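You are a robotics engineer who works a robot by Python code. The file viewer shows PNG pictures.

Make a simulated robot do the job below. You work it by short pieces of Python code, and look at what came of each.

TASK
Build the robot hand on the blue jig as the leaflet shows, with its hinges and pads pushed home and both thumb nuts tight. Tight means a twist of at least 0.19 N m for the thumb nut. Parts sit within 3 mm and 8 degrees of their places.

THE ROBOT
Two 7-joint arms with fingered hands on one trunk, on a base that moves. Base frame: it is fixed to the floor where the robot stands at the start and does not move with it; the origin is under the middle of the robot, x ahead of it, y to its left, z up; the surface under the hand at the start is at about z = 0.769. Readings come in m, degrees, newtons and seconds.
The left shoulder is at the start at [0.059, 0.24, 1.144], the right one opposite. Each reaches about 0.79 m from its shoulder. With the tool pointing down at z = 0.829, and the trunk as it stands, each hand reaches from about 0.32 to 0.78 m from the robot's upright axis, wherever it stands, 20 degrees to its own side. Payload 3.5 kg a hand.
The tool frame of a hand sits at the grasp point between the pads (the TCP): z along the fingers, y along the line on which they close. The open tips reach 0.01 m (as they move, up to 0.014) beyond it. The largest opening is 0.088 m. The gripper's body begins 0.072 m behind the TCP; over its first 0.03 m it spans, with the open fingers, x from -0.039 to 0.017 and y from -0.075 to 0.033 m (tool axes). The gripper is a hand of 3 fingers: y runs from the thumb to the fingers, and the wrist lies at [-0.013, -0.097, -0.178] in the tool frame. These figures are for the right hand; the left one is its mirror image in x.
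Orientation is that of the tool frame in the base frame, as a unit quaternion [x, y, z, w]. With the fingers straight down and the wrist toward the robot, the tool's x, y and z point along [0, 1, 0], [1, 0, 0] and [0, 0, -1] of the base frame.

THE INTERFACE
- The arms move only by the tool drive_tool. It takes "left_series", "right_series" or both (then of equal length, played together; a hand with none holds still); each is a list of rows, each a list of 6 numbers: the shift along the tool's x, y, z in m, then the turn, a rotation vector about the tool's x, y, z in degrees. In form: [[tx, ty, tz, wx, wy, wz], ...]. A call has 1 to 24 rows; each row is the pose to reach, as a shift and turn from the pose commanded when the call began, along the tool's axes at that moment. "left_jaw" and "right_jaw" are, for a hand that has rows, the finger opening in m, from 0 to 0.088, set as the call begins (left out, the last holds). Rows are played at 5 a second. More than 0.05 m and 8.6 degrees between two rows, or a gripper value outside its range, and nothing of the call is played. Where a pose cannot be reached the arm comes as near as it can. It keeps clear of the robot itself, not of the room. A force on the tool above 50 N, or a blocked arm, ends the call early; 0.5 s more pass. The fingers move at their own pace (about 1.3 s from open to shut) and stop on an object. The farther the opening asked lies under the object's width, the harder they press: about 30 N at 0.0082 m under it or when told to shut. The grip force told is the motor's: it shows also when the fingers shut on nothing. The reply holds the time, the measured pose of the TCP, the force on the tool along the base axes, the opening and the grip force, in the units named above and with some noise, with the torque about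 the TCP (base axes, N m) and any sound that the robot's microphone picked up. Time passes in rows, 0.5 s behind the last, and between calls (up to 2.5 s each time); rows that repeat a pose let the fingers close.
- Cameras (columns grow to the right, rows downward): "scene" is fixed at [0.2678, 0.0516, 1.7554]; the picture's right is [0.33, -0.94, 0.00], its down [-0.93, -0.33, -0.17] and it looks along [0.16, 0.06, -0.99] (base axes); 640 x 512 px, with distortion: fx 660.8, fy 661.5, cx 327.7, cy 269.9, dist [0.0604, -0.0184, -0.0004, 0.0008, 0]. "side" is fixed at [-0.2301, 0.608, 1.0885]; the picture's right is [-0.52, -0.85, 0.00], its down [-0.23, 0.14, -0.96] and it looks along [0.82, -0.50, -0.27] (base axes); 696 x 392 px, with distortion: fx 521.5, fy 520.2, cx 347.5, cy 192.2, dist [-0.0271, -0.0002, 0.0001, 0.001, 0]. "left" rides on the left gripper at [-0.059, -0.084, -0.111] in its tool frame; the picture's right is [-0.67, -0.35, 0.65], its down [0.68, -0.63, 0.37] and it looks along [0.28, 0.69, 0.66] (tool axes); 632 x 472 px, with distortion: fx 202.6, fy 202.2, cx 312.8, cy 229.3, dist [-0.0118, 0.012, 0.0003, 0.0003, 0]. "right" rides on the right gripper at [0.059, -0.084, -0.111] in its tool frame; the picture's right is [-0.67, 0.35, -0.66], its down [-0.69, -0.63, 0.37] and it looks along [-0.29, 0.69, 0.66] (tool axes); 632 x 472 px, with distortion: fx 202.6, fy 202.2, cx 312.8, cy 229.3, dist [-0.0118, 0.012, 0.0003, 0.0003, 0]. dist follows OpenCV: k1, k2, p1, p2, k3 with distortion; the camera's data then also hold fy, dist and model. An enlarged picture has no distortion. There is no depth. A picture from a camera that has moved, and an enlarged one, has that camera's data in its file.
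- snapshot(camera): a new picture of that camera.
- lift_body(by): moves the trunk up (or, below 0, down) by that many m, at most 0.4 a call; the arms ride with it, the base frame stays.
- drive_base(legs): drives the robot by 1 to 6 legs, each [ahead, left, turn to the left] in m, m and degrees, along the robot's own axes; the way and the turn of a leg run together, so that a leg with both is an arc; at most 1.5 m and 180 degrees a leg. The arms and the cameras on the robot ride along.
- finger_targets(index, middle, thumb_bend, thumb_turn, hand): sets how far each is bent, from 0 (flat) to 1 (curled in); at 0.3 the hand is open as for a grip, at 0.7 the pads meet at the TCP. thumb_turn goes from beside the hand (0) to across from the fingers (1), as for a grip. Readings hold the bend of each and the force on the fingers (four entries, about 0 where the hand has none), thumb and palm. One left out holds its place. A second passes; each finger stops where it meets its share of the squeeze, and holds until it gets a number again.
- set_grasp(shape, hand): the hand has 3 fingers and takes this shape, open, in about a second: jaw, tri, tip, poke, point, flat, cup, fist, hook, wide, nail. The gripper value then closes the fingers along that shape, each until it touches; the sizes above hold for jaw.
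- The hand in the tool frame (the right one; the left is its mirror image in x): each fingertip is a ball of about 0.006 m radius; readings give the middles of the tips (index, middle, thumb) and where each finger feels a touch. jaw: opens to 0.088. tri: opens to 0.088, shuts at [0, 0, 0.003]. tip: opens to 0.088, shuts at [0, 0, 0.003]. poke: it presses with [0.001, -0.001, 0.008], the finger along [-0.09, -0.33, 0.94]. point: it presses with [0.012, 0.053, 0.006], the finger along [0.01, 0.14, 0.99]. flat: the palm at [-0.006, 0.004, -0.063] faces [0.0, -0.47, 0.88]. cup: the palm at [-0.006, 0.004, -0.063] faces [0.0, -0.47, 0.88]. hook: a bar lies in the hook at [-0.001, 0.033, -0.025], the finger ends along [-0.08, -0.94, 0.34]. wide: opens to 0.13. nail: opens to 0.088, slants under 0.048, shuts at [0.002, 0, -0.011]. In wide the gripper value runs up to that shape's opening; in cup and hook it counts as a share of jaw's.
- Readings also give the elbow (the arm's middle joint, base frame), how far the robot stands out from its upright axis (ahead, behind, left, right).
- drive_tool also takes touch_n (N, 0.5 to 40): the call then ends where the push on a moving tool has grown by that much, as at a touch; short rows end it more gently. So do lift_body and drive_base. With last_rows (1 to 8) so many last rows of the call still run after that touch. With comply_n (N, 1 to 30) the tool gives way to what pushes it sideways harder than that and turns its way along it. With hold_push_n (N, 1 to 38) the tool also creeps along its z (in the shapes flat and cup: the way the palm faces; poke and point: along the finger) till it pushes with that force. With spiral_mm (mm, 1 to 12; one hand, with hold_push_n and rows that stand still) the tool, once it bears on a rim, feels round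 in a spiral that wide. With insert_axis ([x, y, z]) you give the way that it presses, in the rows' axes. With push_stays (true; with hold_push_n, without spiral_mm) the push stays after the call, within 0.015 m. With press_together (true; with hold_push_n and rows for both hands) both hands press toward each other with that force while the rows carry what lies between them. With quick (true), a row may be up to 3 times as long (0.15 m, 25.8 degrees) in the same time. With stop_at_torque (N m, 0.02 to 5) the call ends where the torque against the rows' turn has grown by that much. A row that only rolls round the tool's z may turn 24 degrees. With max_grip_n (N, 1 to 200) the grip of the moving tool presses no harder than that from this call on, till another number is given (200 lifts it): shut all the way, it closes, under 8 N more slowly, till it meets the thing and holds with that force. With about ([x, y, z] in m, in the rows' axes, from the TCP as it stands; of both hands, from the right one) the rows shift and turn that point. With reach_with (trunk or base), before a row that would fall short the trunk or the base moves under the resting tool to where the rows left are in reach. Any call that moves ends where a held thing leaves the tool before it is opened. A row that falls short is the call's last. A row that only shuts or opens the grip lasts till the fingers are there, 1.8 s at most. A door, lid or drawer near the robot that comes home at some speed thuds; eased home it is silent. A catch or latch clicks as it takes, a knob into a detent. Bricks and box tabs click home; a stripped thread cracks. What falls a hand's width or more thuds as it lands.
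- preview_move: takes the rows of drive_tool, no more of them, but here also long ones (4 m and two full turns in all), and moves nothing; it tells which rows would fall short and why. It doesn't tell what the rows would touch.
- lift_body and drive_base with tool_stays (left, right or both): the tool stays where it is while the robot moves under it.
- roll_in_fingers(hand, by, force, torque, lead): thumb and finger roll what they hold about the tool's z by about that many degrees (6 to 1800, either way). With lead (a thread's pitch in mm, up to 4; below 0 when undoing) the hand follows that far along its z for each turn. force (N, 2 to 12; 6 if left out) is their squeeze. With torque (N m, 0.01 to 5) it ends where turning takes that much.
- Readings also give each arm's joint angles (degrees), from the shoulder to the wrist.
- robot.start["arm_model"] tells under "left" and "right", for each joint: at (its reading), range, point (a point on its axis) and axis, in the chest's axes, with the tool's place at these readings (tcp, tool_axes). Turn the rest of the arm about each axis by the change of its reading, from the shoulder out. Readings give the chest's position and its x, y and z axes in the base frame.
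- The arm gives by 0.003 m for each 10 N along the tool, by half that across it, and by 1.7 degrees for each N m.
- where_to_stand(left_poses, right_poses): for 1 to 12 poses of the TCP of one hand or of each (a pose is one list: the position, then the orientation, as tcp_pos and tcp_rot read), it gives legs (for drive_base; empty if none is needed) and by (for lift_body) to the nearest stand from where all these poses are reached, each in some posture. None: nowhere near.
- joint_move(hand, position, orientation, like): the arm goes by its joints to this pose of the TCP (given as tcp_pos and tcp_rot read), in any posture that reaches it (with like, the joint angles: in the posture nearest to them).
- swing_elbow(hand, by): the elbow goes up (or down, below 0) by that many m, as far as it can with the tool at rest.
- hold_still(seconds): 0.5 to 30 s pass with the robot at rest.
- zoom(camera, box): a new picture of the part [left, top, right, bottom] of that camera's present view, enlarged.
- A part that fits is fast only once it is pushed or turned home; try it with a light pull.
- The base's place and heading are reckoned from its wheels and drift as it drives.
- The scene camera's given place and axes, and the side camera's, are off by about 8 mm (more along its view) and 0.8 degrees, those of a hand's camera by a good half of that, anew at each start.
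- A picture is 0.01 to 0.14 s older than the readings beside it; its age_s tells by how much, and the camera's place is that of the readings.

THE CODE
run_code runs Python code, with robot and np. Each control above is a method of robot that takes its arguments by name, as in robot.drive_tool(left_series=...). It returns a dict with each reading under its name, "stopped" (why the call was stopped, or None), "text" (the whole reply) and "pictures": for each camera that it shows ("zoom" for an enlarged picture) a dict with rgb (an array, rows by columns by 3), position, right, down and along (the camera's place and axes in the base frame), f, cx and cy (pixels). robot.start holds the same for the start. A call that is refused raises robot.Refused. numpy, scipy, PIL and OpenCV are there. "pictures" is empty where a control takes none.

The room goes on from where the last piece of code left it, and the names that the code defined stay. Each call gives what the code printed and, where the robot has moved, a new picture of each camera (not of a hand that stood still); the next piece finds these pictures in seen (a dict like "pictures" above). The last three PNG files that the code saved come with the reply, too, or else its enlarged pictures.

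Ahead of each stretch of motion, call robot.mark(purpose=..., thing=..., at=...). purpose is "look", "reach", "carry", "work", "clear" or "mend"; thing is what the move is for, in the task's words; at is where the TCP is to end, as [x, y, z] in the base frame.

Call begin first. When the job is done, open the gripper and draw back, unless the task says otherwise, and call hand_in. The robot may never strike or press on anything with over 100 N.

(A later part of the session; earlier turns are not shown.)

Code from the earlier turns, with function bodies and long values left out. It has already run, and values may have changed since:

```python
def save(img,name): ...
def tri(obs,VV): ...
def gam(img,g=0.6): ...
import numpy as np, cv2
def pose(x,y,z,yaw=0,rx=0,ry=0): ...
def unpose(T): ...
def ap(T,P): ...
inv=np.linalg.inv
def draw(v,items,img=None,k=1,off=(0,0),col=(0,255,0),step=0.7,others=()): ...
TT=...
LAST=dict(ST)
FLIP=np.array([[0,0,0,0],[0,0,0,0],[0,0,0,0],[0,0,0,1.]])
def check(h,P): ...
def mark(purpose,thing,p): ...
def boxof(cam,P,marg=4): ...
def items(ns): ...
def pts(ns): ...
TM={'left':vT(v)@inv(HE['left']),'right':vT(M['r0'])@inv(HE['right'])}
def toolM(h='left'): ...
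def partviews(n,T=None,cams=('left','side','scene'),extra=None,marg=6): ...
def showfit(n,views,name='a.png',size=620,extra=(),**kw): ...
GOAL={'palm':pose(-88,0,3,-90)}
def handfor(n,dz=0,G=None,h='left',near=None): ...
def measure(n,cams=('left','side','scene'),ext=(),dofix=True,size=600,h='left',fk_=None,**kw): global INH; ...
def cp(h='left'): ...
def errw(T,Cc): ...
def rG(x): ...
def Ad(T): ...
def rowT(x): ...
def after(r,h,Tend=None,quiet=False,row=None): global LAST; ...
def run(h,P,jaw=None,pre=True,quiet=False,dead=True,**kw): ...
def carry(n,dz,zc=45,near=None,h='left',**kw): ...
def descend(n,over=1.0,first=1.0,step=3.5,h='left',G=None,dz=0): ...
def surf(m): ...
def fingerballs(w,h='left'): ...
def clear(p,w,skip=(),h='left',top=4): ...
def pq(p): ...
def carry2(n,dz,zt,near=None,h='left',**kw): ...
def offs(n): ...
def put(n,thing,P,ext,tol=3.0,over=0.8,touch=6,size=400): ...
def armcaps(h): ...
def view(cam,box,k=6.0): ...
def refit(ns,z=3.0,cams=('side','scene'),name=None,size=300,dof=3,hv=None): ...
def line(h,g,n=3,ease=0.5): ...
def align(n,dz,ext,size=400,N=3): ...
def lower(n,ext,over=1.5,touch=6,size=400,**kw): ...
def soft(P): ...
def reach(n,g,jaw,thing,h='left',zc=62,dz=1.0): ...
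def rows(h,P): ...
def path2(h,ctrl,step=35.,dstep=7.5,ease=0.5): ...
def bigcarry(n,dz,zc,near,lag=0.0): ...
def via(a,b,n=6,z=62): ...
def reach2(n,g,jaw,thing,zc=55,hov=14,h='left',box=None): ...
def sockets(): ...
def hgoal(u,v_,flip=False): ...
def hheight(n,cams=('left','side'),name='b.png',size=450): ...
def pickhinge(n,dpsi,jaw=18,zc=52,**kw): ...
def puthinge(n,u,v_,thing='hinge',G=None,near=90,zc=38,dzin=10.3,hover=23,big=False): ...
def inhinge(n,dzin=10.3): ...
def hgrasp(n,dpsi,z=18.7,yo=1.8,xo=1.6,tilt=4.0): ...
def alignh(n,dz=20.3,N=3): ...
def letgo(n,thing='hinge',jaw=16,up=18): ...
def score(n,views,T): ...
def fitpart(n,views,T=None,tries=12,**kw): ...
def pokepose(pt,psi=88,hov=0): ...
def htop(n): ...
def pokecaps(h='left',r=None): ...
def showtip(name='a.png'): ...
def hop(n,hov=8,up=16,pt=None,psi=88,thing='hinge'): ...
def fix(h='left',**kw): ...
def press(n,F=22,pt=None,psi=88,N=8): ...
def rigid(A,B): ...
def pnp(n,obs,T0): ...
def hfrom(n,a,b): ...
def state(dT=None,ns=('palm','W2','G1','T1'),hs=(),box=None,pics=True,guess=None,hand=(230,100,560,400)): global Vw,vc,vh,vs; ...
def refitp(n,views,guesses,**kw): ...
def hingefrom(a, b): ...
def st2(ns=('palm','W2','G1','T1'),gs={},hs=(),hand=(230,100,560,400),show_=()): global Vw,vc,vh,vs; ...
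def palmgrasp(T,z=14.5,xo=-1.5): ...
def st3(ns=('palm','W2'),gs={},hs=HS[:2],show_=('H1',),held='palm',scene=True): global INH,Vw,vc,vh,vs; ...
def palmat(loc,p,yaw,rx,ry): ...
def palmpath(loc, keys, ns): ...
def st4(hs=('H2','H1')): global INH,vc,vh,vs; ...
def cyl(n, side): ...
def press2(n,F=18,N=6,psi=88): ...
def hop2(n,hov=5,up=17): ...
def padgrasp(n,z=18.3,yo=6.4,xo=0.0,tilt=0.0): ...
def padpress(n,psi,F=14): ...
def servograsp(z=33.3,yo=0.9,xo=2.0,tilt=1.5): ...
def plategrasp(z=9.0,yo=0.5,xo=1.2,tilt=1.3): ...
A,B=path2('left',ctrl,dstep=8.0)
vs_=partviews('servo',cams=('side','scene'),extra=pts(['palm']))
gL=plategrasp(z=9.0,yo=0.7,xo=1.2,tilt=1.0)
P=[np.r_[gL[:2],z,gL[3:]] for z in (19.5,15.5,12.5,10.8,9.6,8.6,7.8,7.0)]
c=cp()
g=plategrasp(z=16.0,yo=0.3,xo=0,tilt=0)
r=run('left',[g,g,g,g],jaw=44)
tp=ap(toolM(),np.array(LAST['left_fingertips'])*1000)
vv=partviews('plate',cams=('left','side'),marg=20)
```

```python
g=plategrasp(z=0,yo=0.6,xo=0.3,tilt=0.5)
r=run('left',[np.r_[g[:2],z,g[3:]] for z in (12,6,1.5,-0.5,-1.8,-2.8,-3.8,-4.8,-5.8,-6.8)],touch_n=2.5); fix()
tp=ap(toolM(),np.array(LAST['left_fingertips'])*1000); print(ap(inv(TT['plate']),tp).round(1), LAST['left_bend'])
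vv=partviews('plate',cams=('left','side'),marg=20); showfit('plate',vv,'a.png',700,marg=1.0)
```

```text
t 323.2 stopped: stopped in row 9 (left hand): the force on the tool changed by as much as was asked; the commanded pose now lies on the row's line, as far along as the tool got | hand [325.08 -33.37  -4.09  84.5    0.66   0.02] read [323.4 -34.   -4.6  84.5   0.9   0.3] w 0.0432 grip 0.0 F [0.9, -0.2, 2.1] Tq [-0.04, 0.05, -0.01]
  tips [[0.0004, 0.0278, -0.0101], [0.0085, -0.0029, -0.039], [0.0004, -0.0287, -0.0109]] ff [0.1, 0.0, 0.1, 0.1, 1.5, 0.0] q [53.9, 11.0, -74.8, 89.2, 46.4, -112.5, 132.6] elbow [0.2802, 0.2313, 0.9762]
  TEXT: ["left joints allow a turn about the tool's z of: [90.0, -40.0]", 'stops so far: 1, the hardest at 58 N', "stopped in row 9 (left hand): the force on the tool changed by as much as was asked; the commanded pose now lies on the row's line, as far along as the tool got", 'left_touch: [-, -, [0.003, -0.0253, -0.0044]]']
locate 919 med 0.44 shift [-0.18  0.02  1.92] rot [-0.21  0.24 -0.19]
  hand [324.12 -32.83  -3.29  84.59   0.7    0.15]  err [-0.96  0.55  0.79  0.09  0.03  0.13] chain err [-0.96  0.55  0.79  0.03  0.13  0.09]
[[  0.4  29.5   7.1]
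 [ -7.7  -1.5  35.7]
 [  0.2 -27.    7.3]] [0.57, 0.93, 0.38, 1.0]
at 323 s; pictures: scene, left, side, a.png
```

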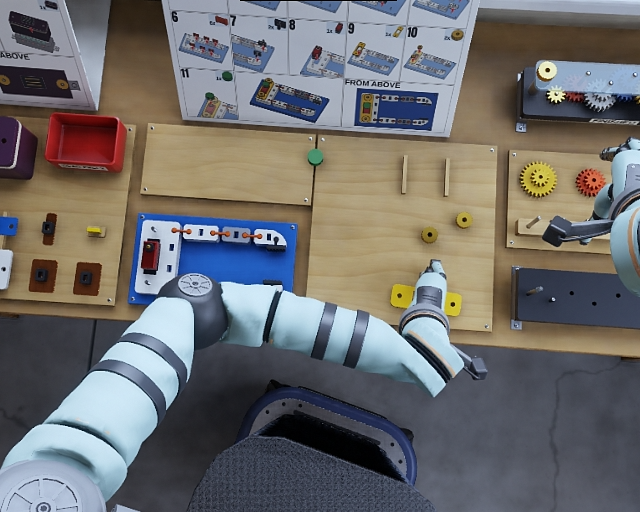

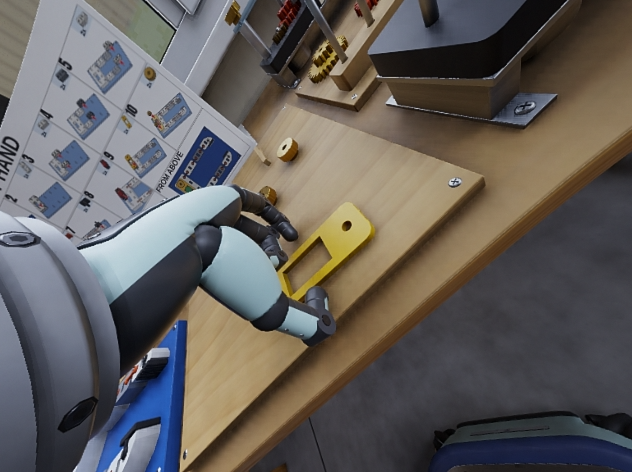

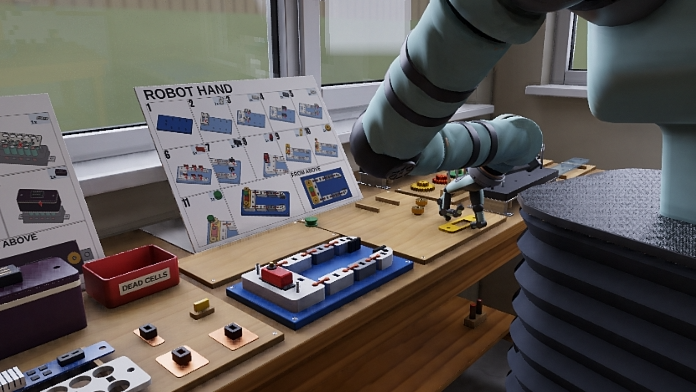

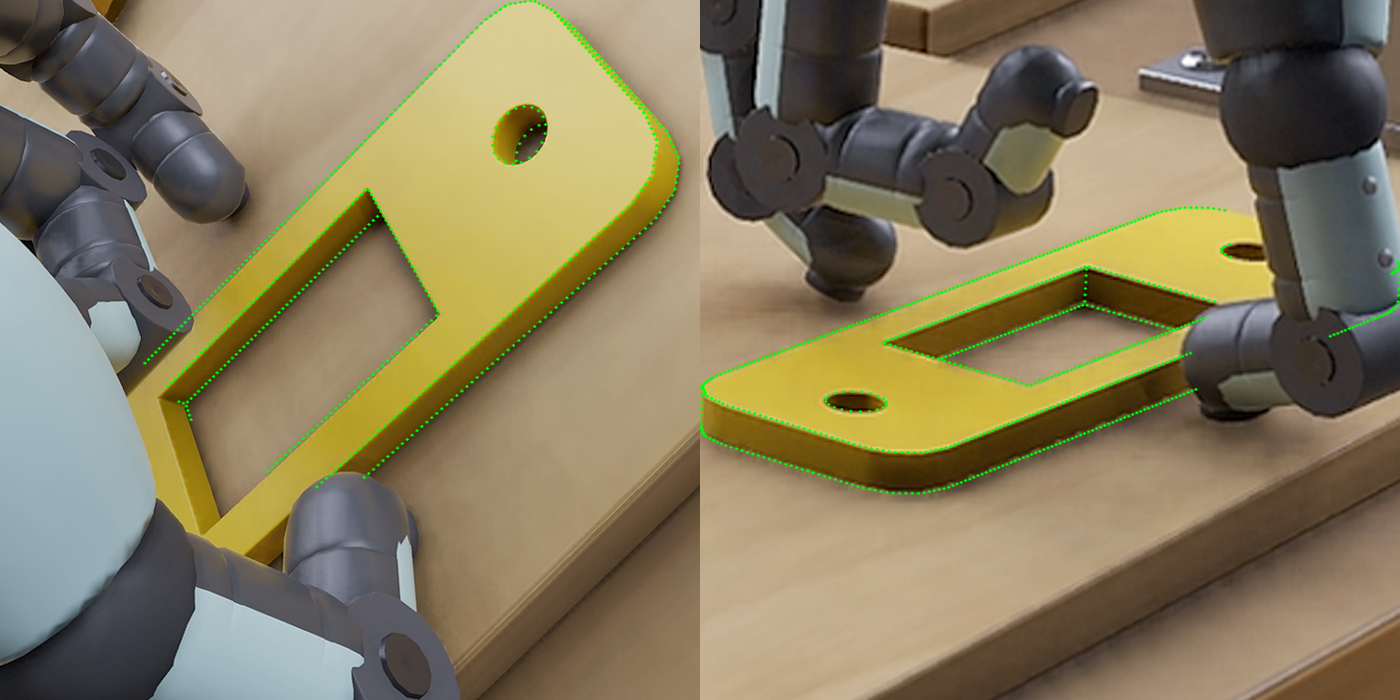

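```python
c=cp(); g2=c.copy(); g2[:2]=g[:2]
r=run('left',[g2]*5,jaw=0,dead=False,max_grip_n=6,hold_push_n=3)
def nailcaps(h='left',r=None):
    r=LAST if r is None else r; T=toolM(h); tp=np.array(r[h+'_fingertips'])*1000; out=[]
    t=tp[0]; d=t+np.array([0,12,-10]); p=d+np.array([0,6,-22]); out+=[(t,d,6.5),(d,d+[0,1,-2],9),(d,p,8.5),(p,np.array([-8,28,-70]),11)]
    out+=[(np.array([8,-3,-39.]),np.array([8,6,-29.]),8),(np.array([8,6,-29.]),np.array([9,30,-33.]),9.5),(np.array([9,30,-33.]),np.array([12,28,-70.]),11)]
    t=tp[2]; d=t+np.array([0,-19,-6]); k1=d+np.array([0,3,-28]); out+=[(t,d,7.3),(d,d+[0,0,-2],10.5),(d,k1,9.5),(k1,np.array([0,-25,-78]),17),(np.array([0,-25,-78]),np.array([0,-40,-110]),28)]
    return [(ap(T,a),ap(T,b),rr) for a,b,rr in out]
handcaps=nailcaps
fix(held='plate'); vv=partviews('plate',cams=('left','side','scene'),marg=14); TT['plate']=fitpart('plate',vv,rngs=(14,9,5,3,2)); showfit('plate',vv[:2],'a.png',750,marg=1.0)
INH=inv(TM['left'])@TT['plate']; print('in hand',unpose(FLIP@INH).round(2))
tp=ap(toolM(),np.array(LAST['left_fingertips'])*1000); print(ap(inv(TT['plate']),tp).round(1), LAST['left_bend'])
```

```text
t 324.7 stopped: None | hand [322.81 -34.12  -3.99  84.59   0.7    0.15] read [322.1 -35.3  -5.3  84.5   0.9   0.3] w 0.0292 grip 6.0 F [-0.2, 0.2, 2.9] Tq [-0.01, -0.01, -0.02]
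  tips [[-0.0007, 0.0201, -0.0104], [0.0075, -0.0031, -0.0435], [-0.0012, -0.022, -0.0122]] ff [7.1, 0.1, 0.0, 0.1, 7.4, 0.0] q [53.6, 11.0, -74.8, 89.3, 46.2, -112.4, 132.6] elbow [0.2812, 0.2313, 0.9725]
  TEXT: ["left joints allow a turn about the tool's z of: [90.0, -40.0]", 'stops so far: 1, the hardest at 58 N', 'left_mean force: [-0.08, -0.02, 1.65]', 'left_touch: [[-0.0003, 0.0158, -0.0085], -, [0.0007, -0.0185, -0.0065]]']
locate 499 med 0.4 shift [ 0.75 -0.4   0.29] rot [-0.11  0.08 -0.19]
  hand [323.4  -34.57  -4.79  84.63   0.89   0.2 ]  err [ 0.59 -0.45 -0.79  0.04  0.19  0.06] chain err [ 0.59 -0.45 -0.79  0.19  0.06  0.04]
fit plate [323.77 -34.24  -0.18  -5.93  -0.19   0.01] n [446, 642, 258] med [0.82, 0.24, 0.46] sd [0.02 0.03 0.03 1.3  0.83 0.74]
  score [0.51 0.79 0.72]
in hand [  0.44  -0.31   4.6  -90.56  -0.29   1.06]
[[  0.2  19.6   6.2]
 [ -7.6  -4.3  38.9]
 [  1.1 -22.6   7.2]] [0.69, 0.97, 0.47, 1.0]
at 325 s; pictures: scene, left, side, a.png
```

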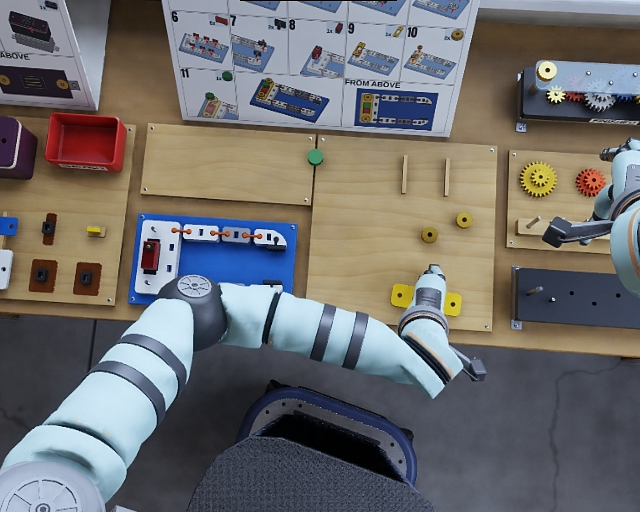

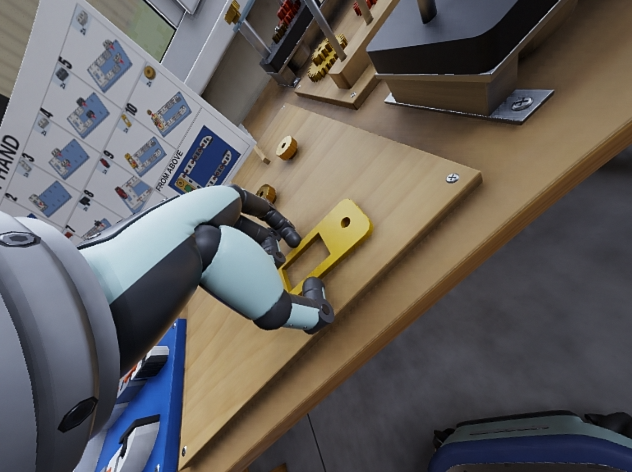

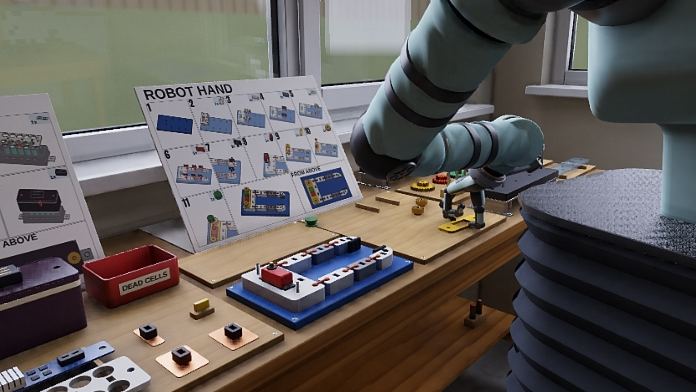

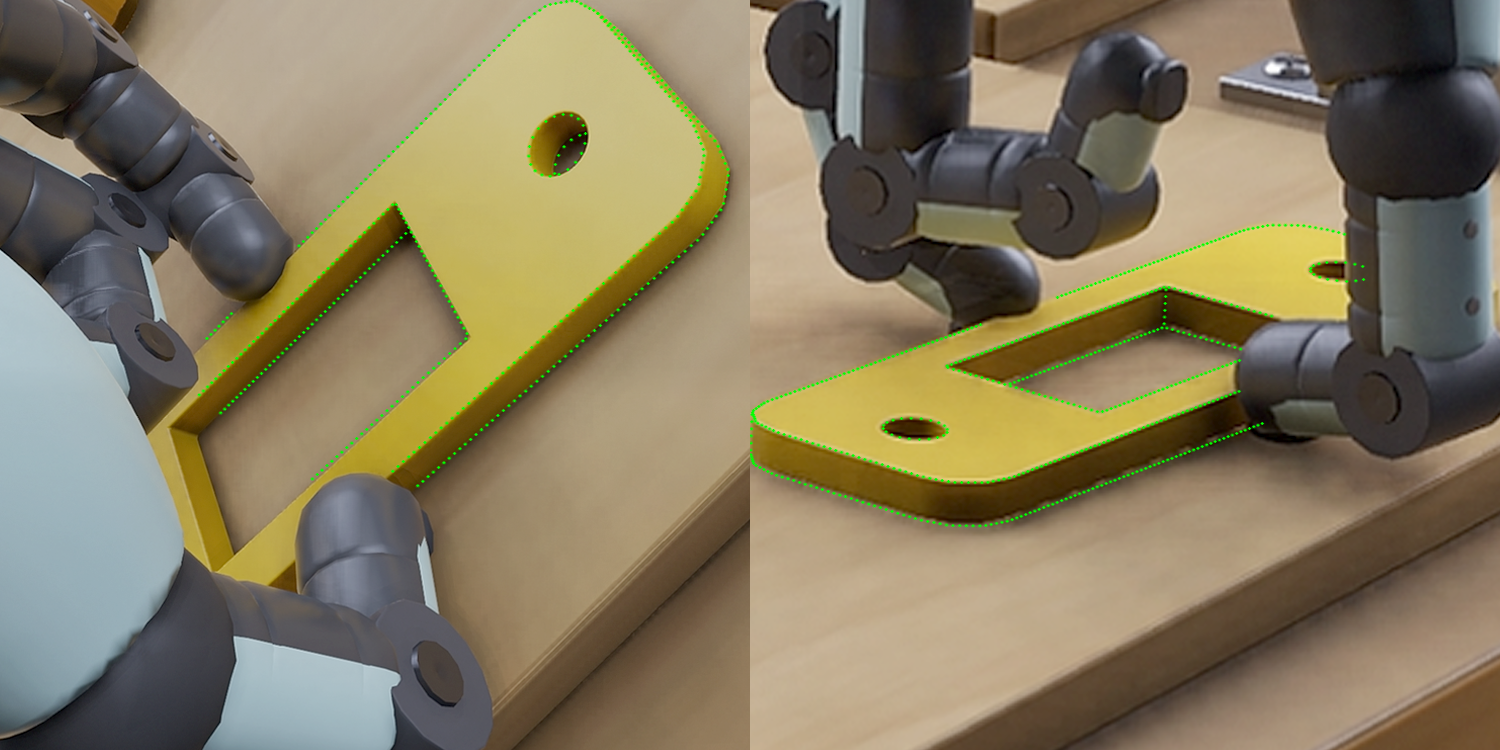

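```python
GOAL['plate']=TT['palm']@pose(0,0,20.3,0)
c=cp(); c[:2]=g2[:2]*0.5+c[:2]*0.5
mark('carry','plate',handfor('plate',0,near=0))
r=run('left',[c+[0,0,z,0,0,0] for z in (3,10,18,24)])
vv=measure('plate',cams=('left','side'),size=700,rngs=(20,14,9,5,3,2)); print(LAST['left_bend'])
```

```text
t 326.0 stopped: None | hand [323.52 -34.27  19.21  84.63   0.89   0.2 ] read [321.9 -35.3  18.9  84.5   0.9   0.3] w 0.0281 grip 6.3 F [-0.3, 0.7, -0.1] Tq [0.0, 0.0, -0.01]
  tips [[-0.0012, 0.0197, -0.0102], [0.0085, -0.0025, -0.0491], [-0.0004, -0.0218, -0.0112]] ff [6.0, 0.0, 0.0, 0.0, 5.8, 0.0] q [53.6, 11.4, -71.8, 92.7, 48.9, -117.7, 133.0] elbow [0.2855, 0.2357, 0.9716]
  TEXT: ["left joints allow a turn about the tool's z of: [80.0, -40.0]", 'stops so far: 1, the hardest at 58 N', 'left_touch: [[0.0018, 0.0156, -0.006], -, [0.0017, -0.0183, -0.0063]]']
locate 750 med 0.37 shift [ 0.16  0.88 -1.99] rot [ 0.14 -0.23 -0.08]
  hand [323.16 -32.54  16.84  84.53   1.2    0.38]  err [-0.36  1.74 -2.37 -0.1   0.31  0.17] chain err [-0.21  1.62 -2.57  0.36  0.19 -0.09]
fit plate [323.25 -32.74  20.25  -4.04  -1.31   8.3 ] n [352, 587] med [0.43, 0.38] sd [0.02 0.04 0.03 1.38 0.98 1.4 ]
  score [0.53 0.81]
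  in hand [ -0.12  -0.08   3.42 -88.66   7.65   3.24]
[0.68, 1.0, 0.48, 1.0]
at 326 s; pictures: scene, left, side, a.png
```

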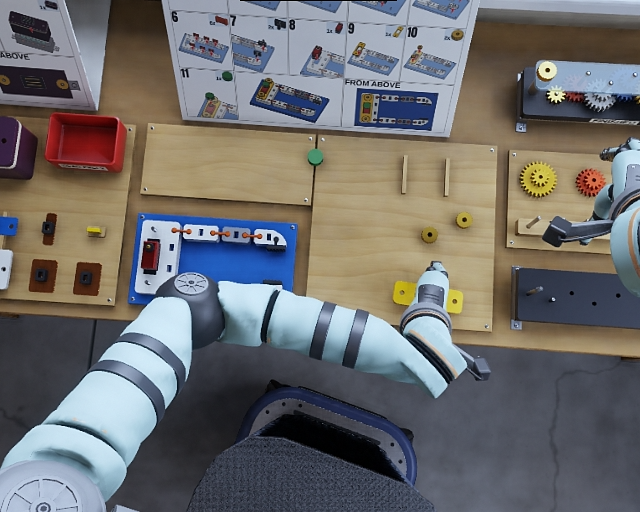

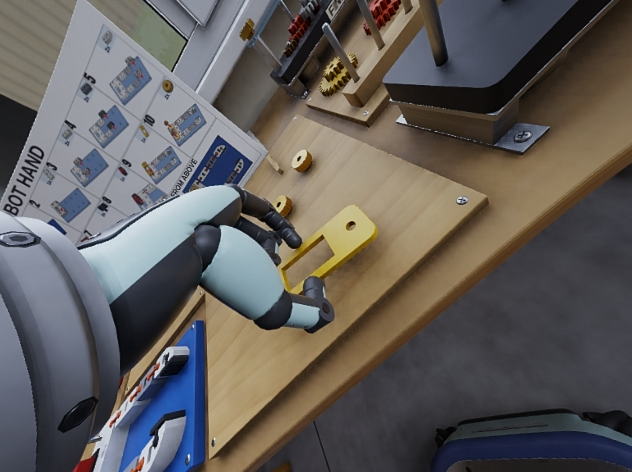

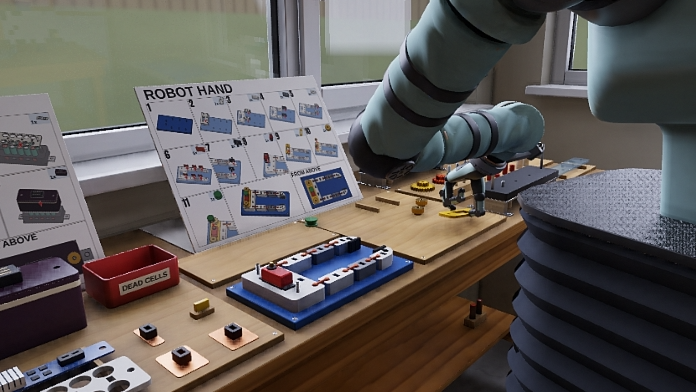

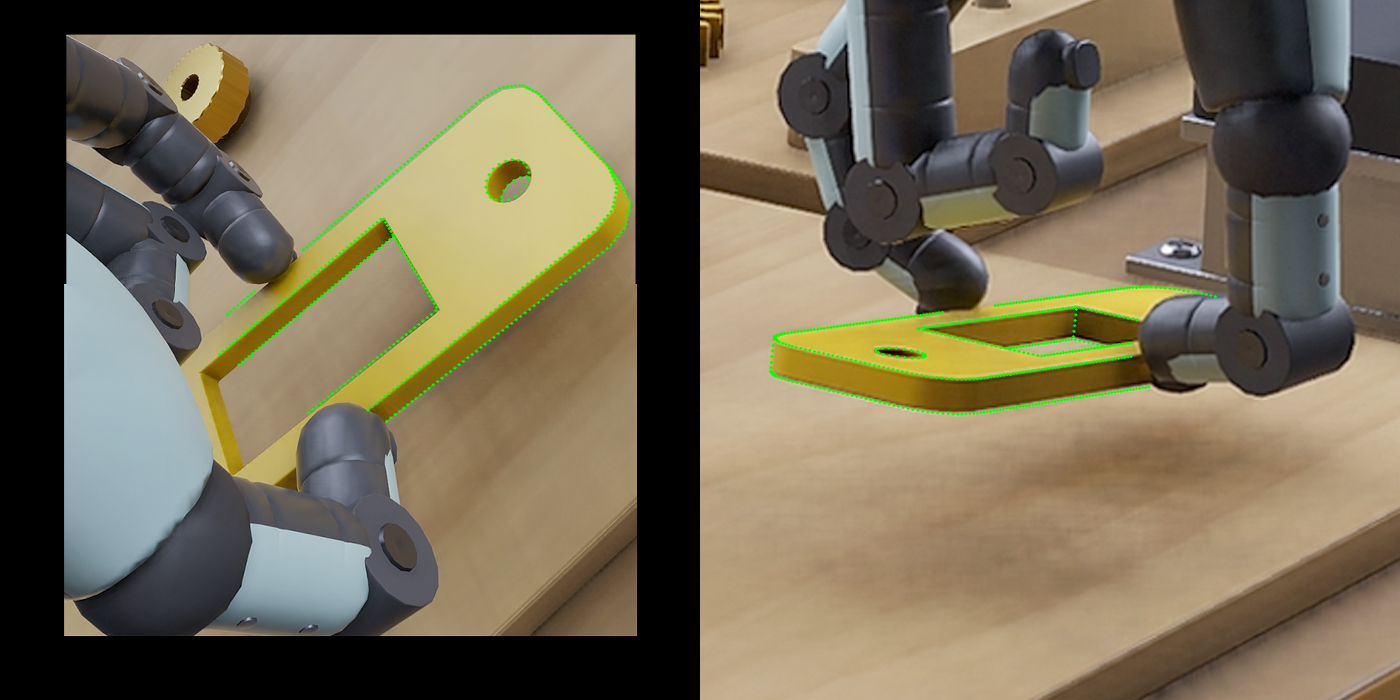

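```python
def wait(s):
    r=robot.hold_still(seconds=s); after(r,'left',TM['left'].copy(),row=[0]*6); return r
wait(1.0)
vv=measure('plate',cams=('left','side'),size=700,rngs=(20,14,9,5,3,2)); print(LAST['left_bend'])
```

```text
t 327.0 stopped: None | hand [323.16 -32.54  16.84  84.53   1.2    0.38] read [321.9 -35.4  19.2  84.5   0.9   0.3] w 0.0281 grip 5.7 F [0.9, -0.1, 0.1] Tq [-0.02, -0.01, -0.01]
  tips [[-0.0012, 0.0197, -0.0102], [0.0085, -0.0025, -0.0491], [-0.0004, -0.0218, -0.0112]] ff [6.2, 0.0, 0.0, 0.1, 5.8, 0.0] q [53.6, 11.3, -71.8, 92.7, 49.0, -117.8, 133.0] elbow [0.2855, 0.2357, 0.9716]
  TEXT: ['stops so far: 1, the hardest at 58 N', 'left_mean force: [-0.04, -0.12, -0.07]', 'left_touch: [[0.0017, 0.0163, -0.0053], -, [0.0009, -0.0189, -0.0061]]']
locate 763 med 0.38 shift [ 0.62  0.3  -1.32] rot [ 0.09 -0.31 -0.06]
  hand [323.33 -32.7   17.11  84.58   1.22   0.46]  err [ 0.18 -0.16  0.27  0.05  0.02  0.08] chain err [ 0.04  0.8  -1.19  0.23  0.19  0.  ]
fit plate [323.43 -32.99  20.62  -4.01  -1.33   8.36] n [350, 584] med [0.48, 0.41] sd [0.02 0.04 0.03 1.38 1.01 1.43]
  score [0.54 0.81]
  in hand [ -0.21  -0.09   3.52 -88.68   7.63   3.28]
[0.68, 1.0, 0.48, 1.0]
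at 327 s; pictures: scene, side, a.png
```

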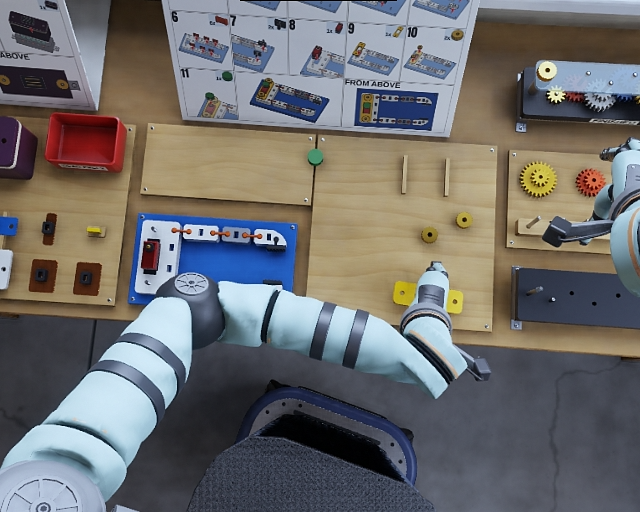

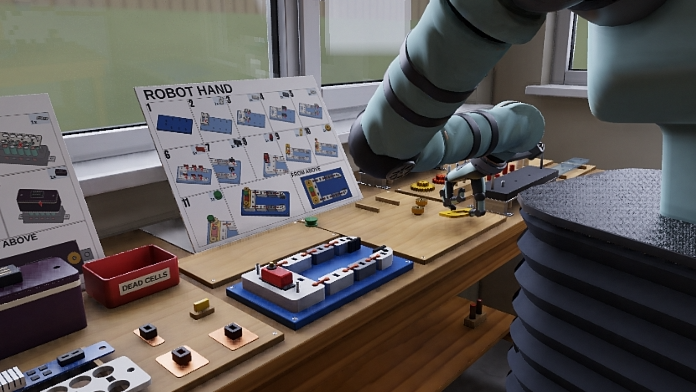

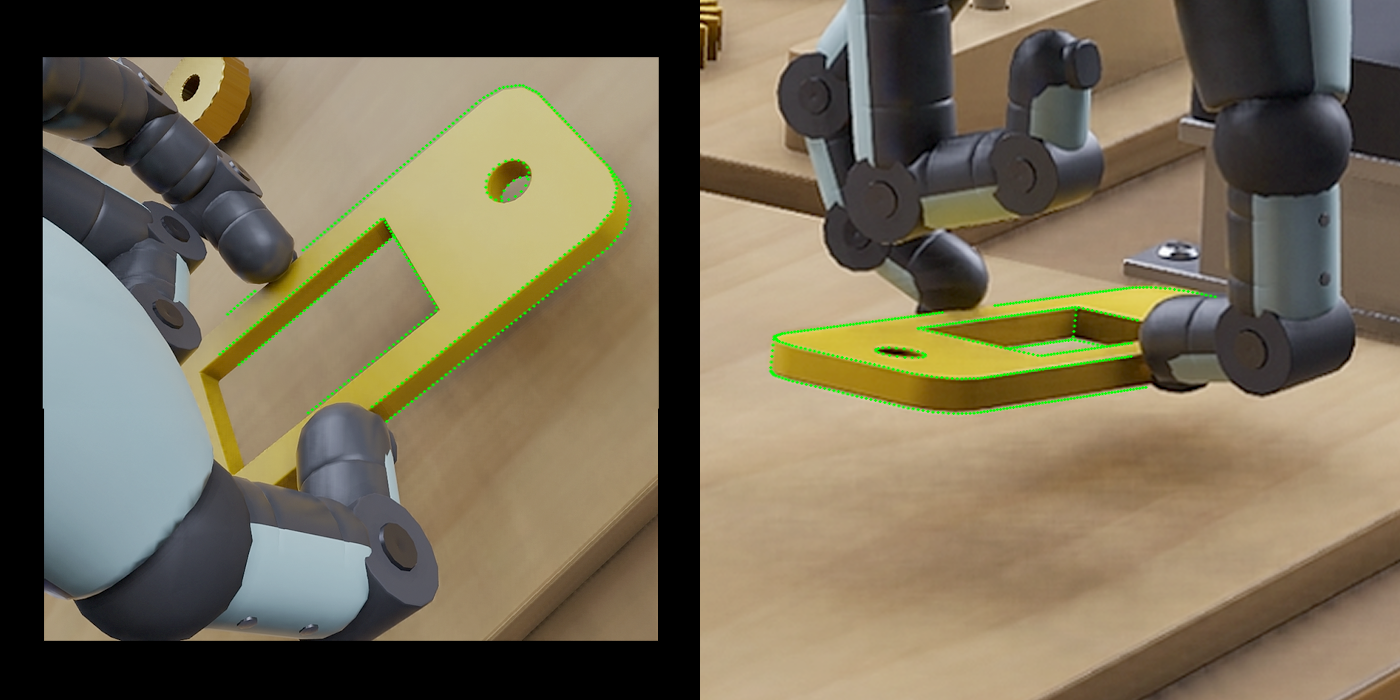

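```python
P=soft(carry('plate',21,zc=42,near=0,step=30)); print(len(P)); print(np.round(P,1)[-7:])
print(check('left',P+[handfor('plate',2,near=0)]))
r=run('left',P)
vv=measure('plate',cams=('left','side','scene'),ext=['servo'],size=600,rngs=(20,14,9,5,3,2)); print(offs('plate').round(2))
```

```text
21
[[-12.1  -6.3  70.   14.4  -6.4  -2.6]
 [-35.7  -4.4  68.8   9.5  -7.   -2.8]
 [-56.8  -2.8  67.    5.   -7.4  -3. ]
 [-74.7  -1.4  62.4   1.3  -7.7  -3.1]
 [-87.   -0.4  52.9  -1.3  -7.7  -3.1]
 [-87.4  -0.4  44.2  -1.4  -7.7  -3.1]
 [-87.6  -0.4  40.8  -1.4  -7.7  -3.1]]
every row is in reach
t 329.7 stopped: stopped in row 12 (left hand): the held thing left the tool; the commanded pose is now the measured one | hand [131.12 -17.39  69.41  44.7   -2.41  -1.41] read [129.7 -20.1  71.5  44.6  -2.7  -1.3] w 0.0128 grip 0.0 F [0.2, -1.0, -0.2] Tq [0.03, -0.01, 0.01]
  tips [[-0.0019, 0.0106, -0.0102], [0.0074, -0.0031, -0.041], [-0.0016, -0.0148, -0.0111]] ff [0.1, 0.0, 0.0, 0.0, 0.0, 0.1] q [48.7, 64.5, -68.8, 129.5, 49.2, -65.1, 76.3] elbow [0.2259, 0.4751, 1.084]
  TEXT: ["left joints allow a turn about the tool's z of: [30.0, -60.0]", 'stops so far: 1, the hardest at 58 N', 'stopped in row 12 (left hand): the held thing left the tool; the commanded pose is now the measured one']
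locate 2229 med 0.31 shift [-1.2   0.22  0.67] rot [-0.05 -0.03  0.09]
  hand [129.11 -17.32  71.46  44.54  -2.64  -1.24]  err [-2.01  0.07  2.04 -0.15 -0.23  0.17] chain err [-2.01  0.07  2.04 -0.23  0.16 -0.16]
fit plate [127.04 -15.85  73.59 -49.24  -4.7   10.33] n [41, 274, 63] med [0.71, 0.7, 0.67] sd [0.05 0.11 0.06 3.37 1.31 3.72]
  score [0.05 0.22 0.09]
  in hand [ -0.48   2.39   2.24 -93.49   6.61   9.71]
[215.04 -15.89  50.29  40.84  -4.71  10.34]
at 330 s; pictures: scene, left, side, a.png
```

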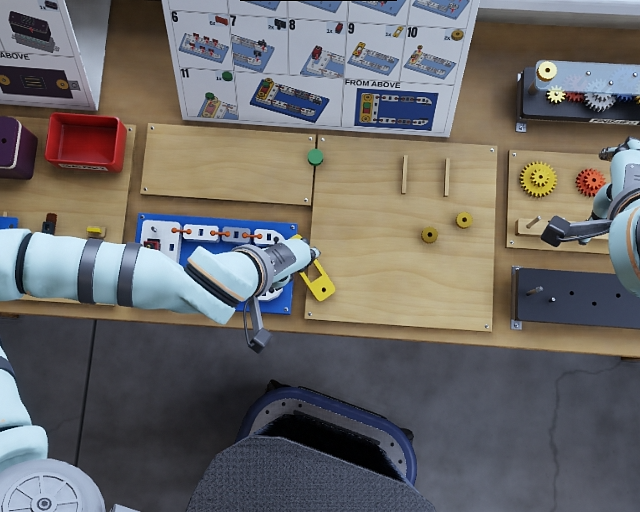

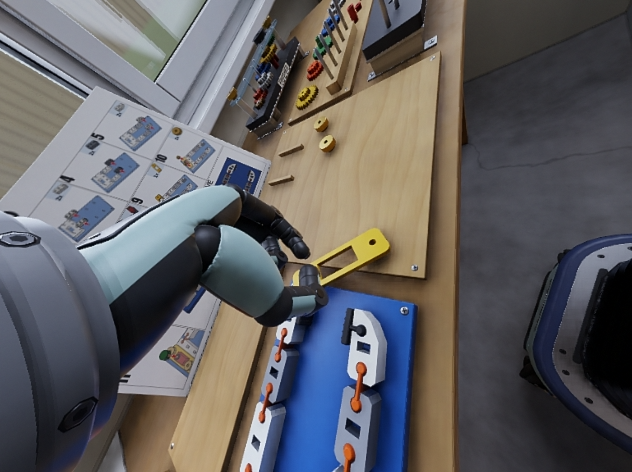

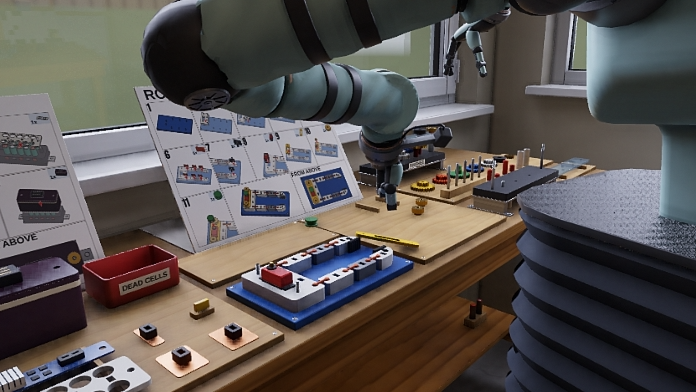

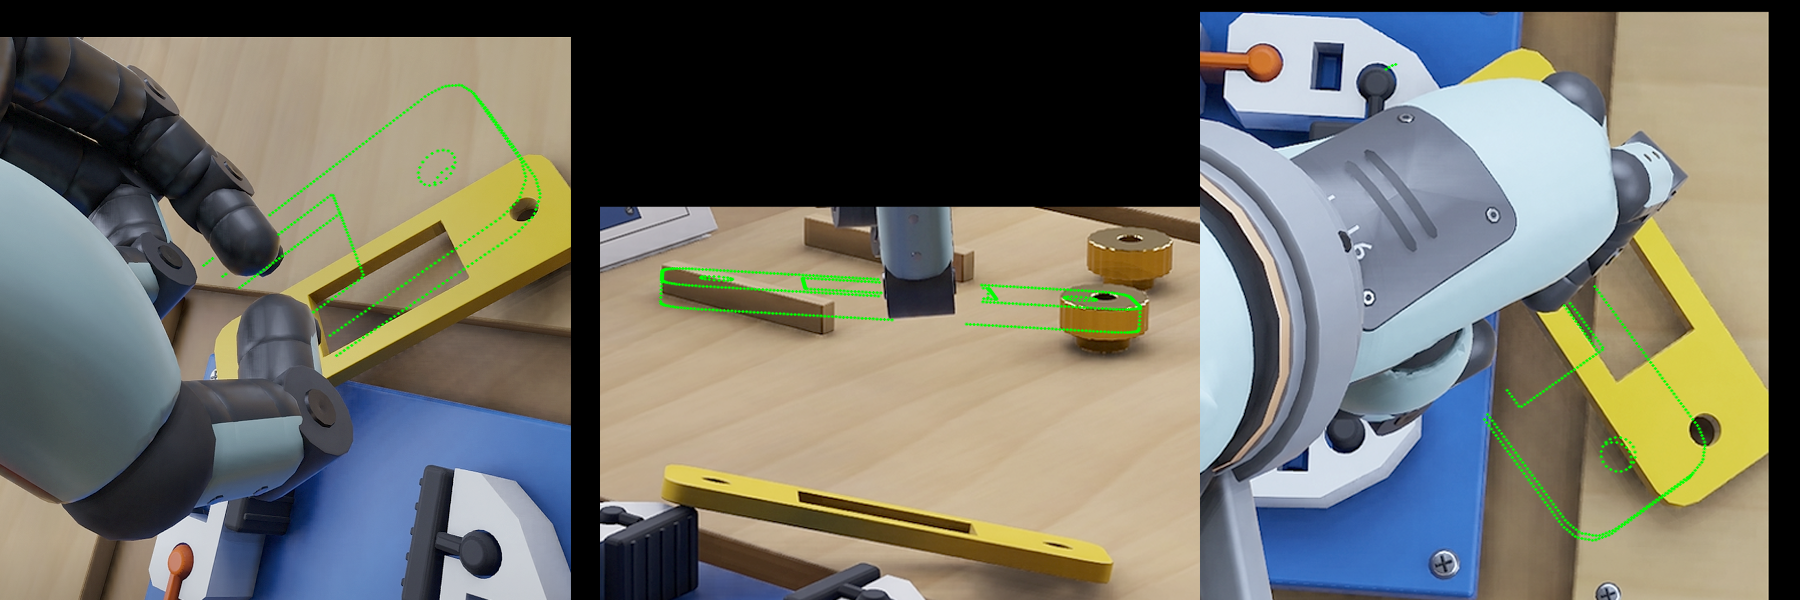

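```python
mark('mend','plate',cp())
wait(0.5); del_=TT.pop('plate'); fix(); TT['plate']=del_
Bx=[[60,-90,0],[230,90,0],[60,90,30],[230,-90,30],[60,-90,30],[230,90,30],[60,90,0],[230,-90,0]]
vs=view('side',boxof('side',Bx,3)); vc=view('scene',boxof('scene',Bx,3)); vh=view('left',[260,190,460,400],5)
save(gam(vs['rgb'],0.7),'a.png'); save(gam(vc['rgb'],0.7),'b.png'); save(gam(vh['rgb'],0.7),'c.png')
```

```text
t 330.5 stopped: None | hand [129.11 -17.32  71.46  44.54  -2.64  -1.24] read [129.7 -20.5  71.9  44.6  -2.7  -1.3] w 0.0 grip 1.6 F [-0.5, 0.1, -0.4] Tq [0.01, -0.02, -0.05]
  tips [[-0.0024, 0.0035, -0.0102], [0.0074, -0.0031, -0.041], [-0.0024, -0.0073, -0.0113]] ff [0.0, 0.0, 0.1, 0.0, 0.1, 0.0] q [48.7, 64.4, -68.8, 129.5, 49.2, -65.2, 76.5] elbow [0.2236, 0.4749, 1.0851]
  TEXT: ['stops so far: 1, the hardest at 58 N', 'left_mean force: [0.1, 0.15, -0.04]']
locate 2328 med 0.32 shift [-0.4   0.41 -0.25] rot [-0.05 -0.03  0.08]
  hand [129.47 -17.23  71.22  44.56  -2.66  -1.24]  err [ 0.36  0.1  -0.23  0.02 -0.02  0.  ] chain err [-0.14  0.11  0.28 -0.08  0.05 -0.02]
at 330 s; pictures: scene, left, side, a.png, b.png, c.png
```

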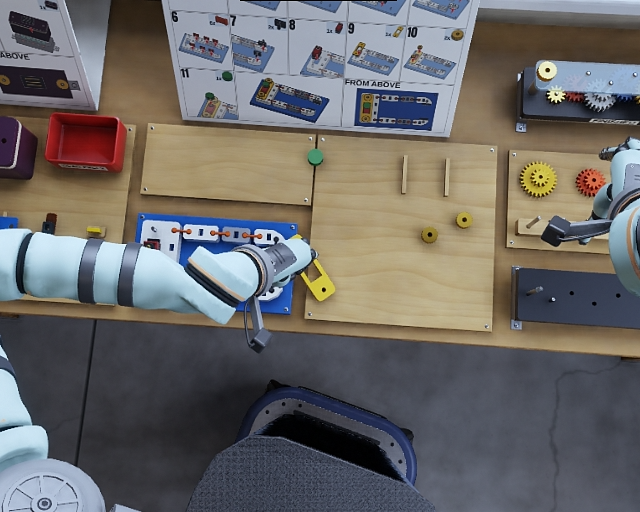

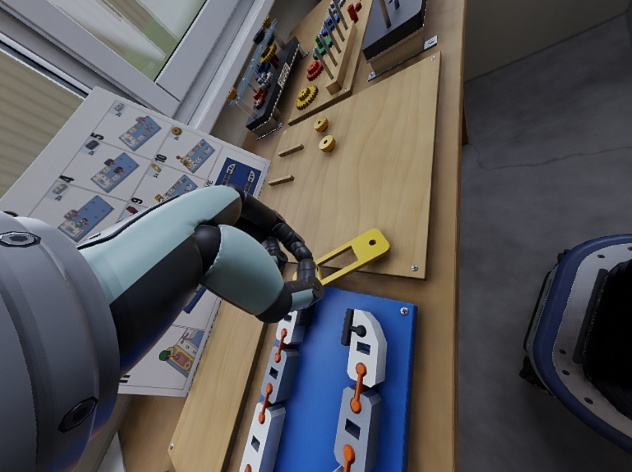

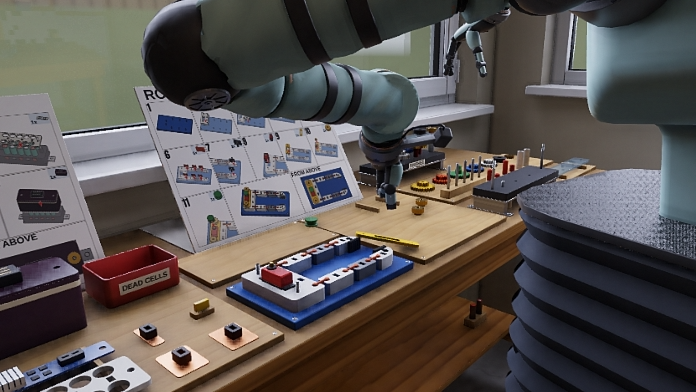

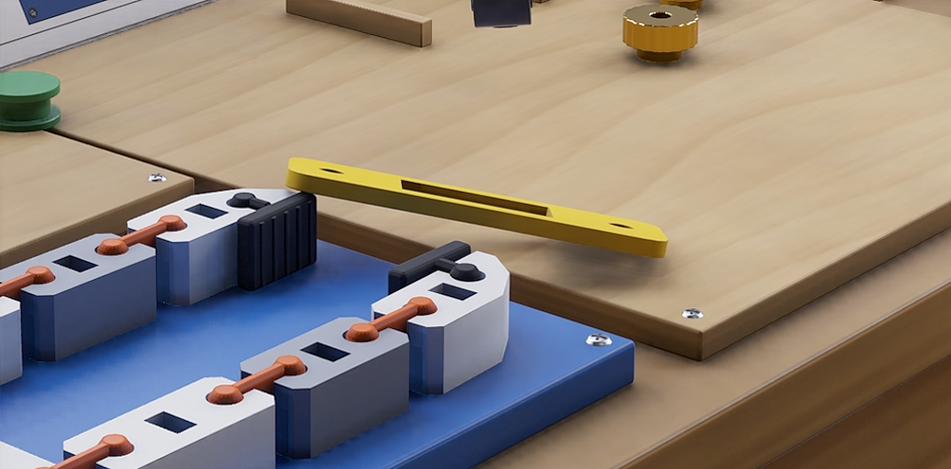

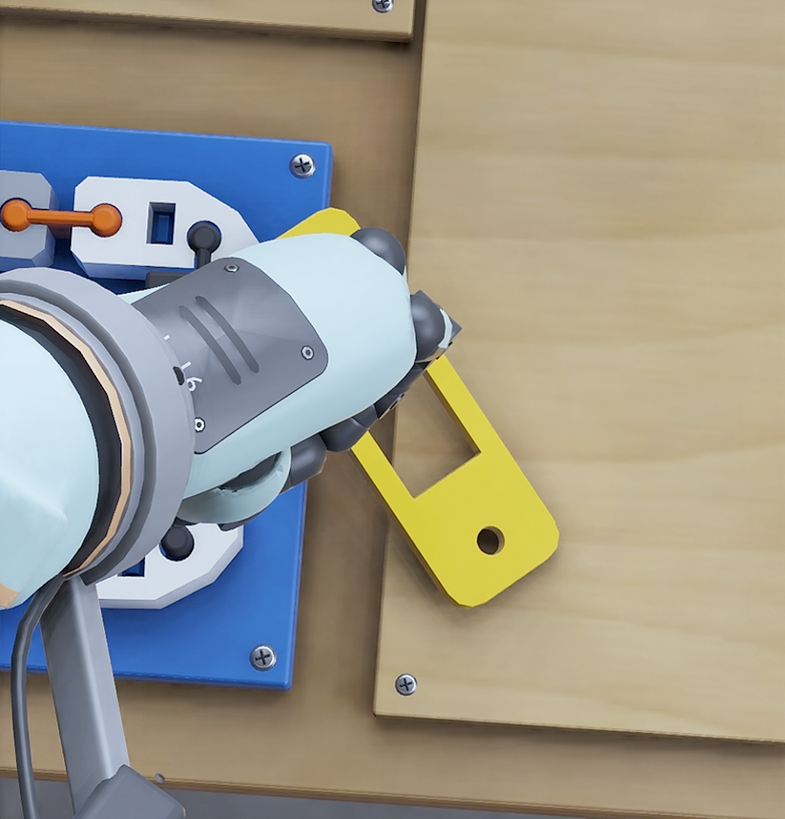

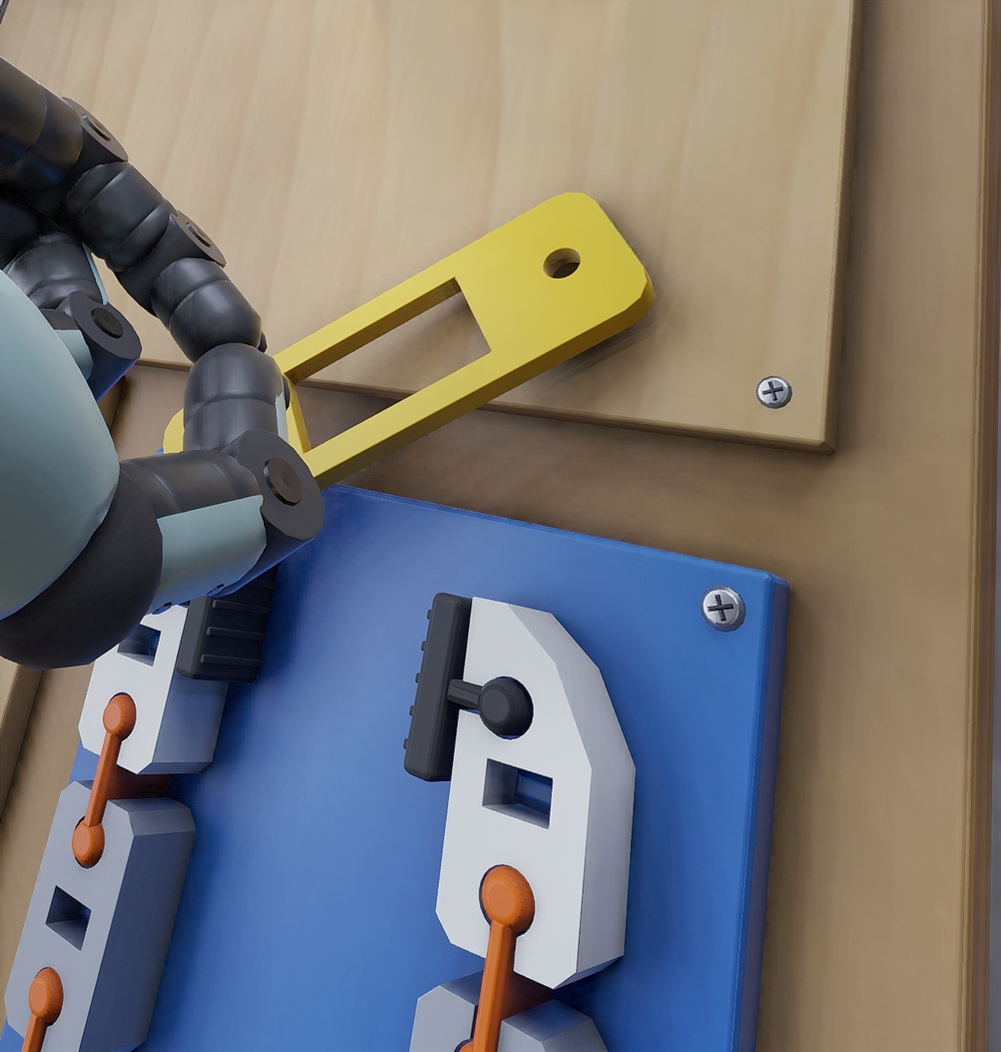

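```python
Vw={'s':vs,'c':vc,'h':vh}
ha=tri({'s':(622,226),'c':(489,540),'h':(561,262)},Vw); print(ha)
hb=None
d=np.array([np.cos(np.radians(-53)),np.sin(np.radians(-53)),0])
gs=[]
for yaw in (-56,-52,-48):
  for t in (10,14):
    for roll in (-6,0,6):
      T=pose(0,0,0,yaw)@pose(0,0,0,0,roll,t); T[:3,3]=np.array(ha)[:3]-T[:3,:3]@[40,0,5]; gs.append(unpose(T))
refitp('plate',[vs,vc,vh],gs,rngs=(18,12,7,4,2.5,2))
for n in ('T2','P1','T1','P2'):
    refitp(n,[vs,vc,vh],[unpose(TT[n])],rngs=(7,4,2.5,2),dof=4,thr=3.)
for w,nm in ((vs,'a.png'),(vc,'b.png'),(vh,'c.png')):
    img=gam(w['rgb'],0.7); draw(w,items(['plate','P1','T2']),img,step=1.2); save(img,nm)
for l in ((52,-10,0),(52,10,0),(-52,-10,0),(-45,-17,0),(0,-17,2.5),(0,17,2.5)): print(l,ap(TT['plate'],l).round(1))
print('pad corner',ap(inv(TT['plate']),ap(TT['P1'],[[-13,13,20],[-13,9.5,20]])).round(1))
```

```text
[169.7538 -30.7497   9.8935]
plate [144.04   0.36  12.23 -50.58  -0.29  16.78] [0.86 0.88 0.72]
T2 [82.29 41.93  2.99  0.69  0.    0.  ] [0.87 0.96 0.8 ]
P1 [  92.74   40.08    1.92 -176.76    0.      0.  ] [0.55 0.46]
T1 [ 82.05 -41.83   3.01   3.04   0.     0.  ] [0.86 0.85]
P2 [ 92.82 -37.38   3.1   -0.56   0.     0.  ] [0.84 0.81]
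(52, -10, 0) [168.3 -46.2   5.2]
(52, 10, 0) [183.1 -33.5   0.6]
(-52, -10, 0) [105.   34.2  23.8]
(-45, -17, 0) [104.1  24.4  24.1]
(0, -17, 2.5) [132.2 -10.4  18.5]
(0, 17, 2.5) [157.3  11.2  10.8]
pad corner [[-45.8 -12.5  -1.4]
 [-48.7 -10.5  -1.5]]
at 330 s; pictures: a.png, b.png, c.png
```

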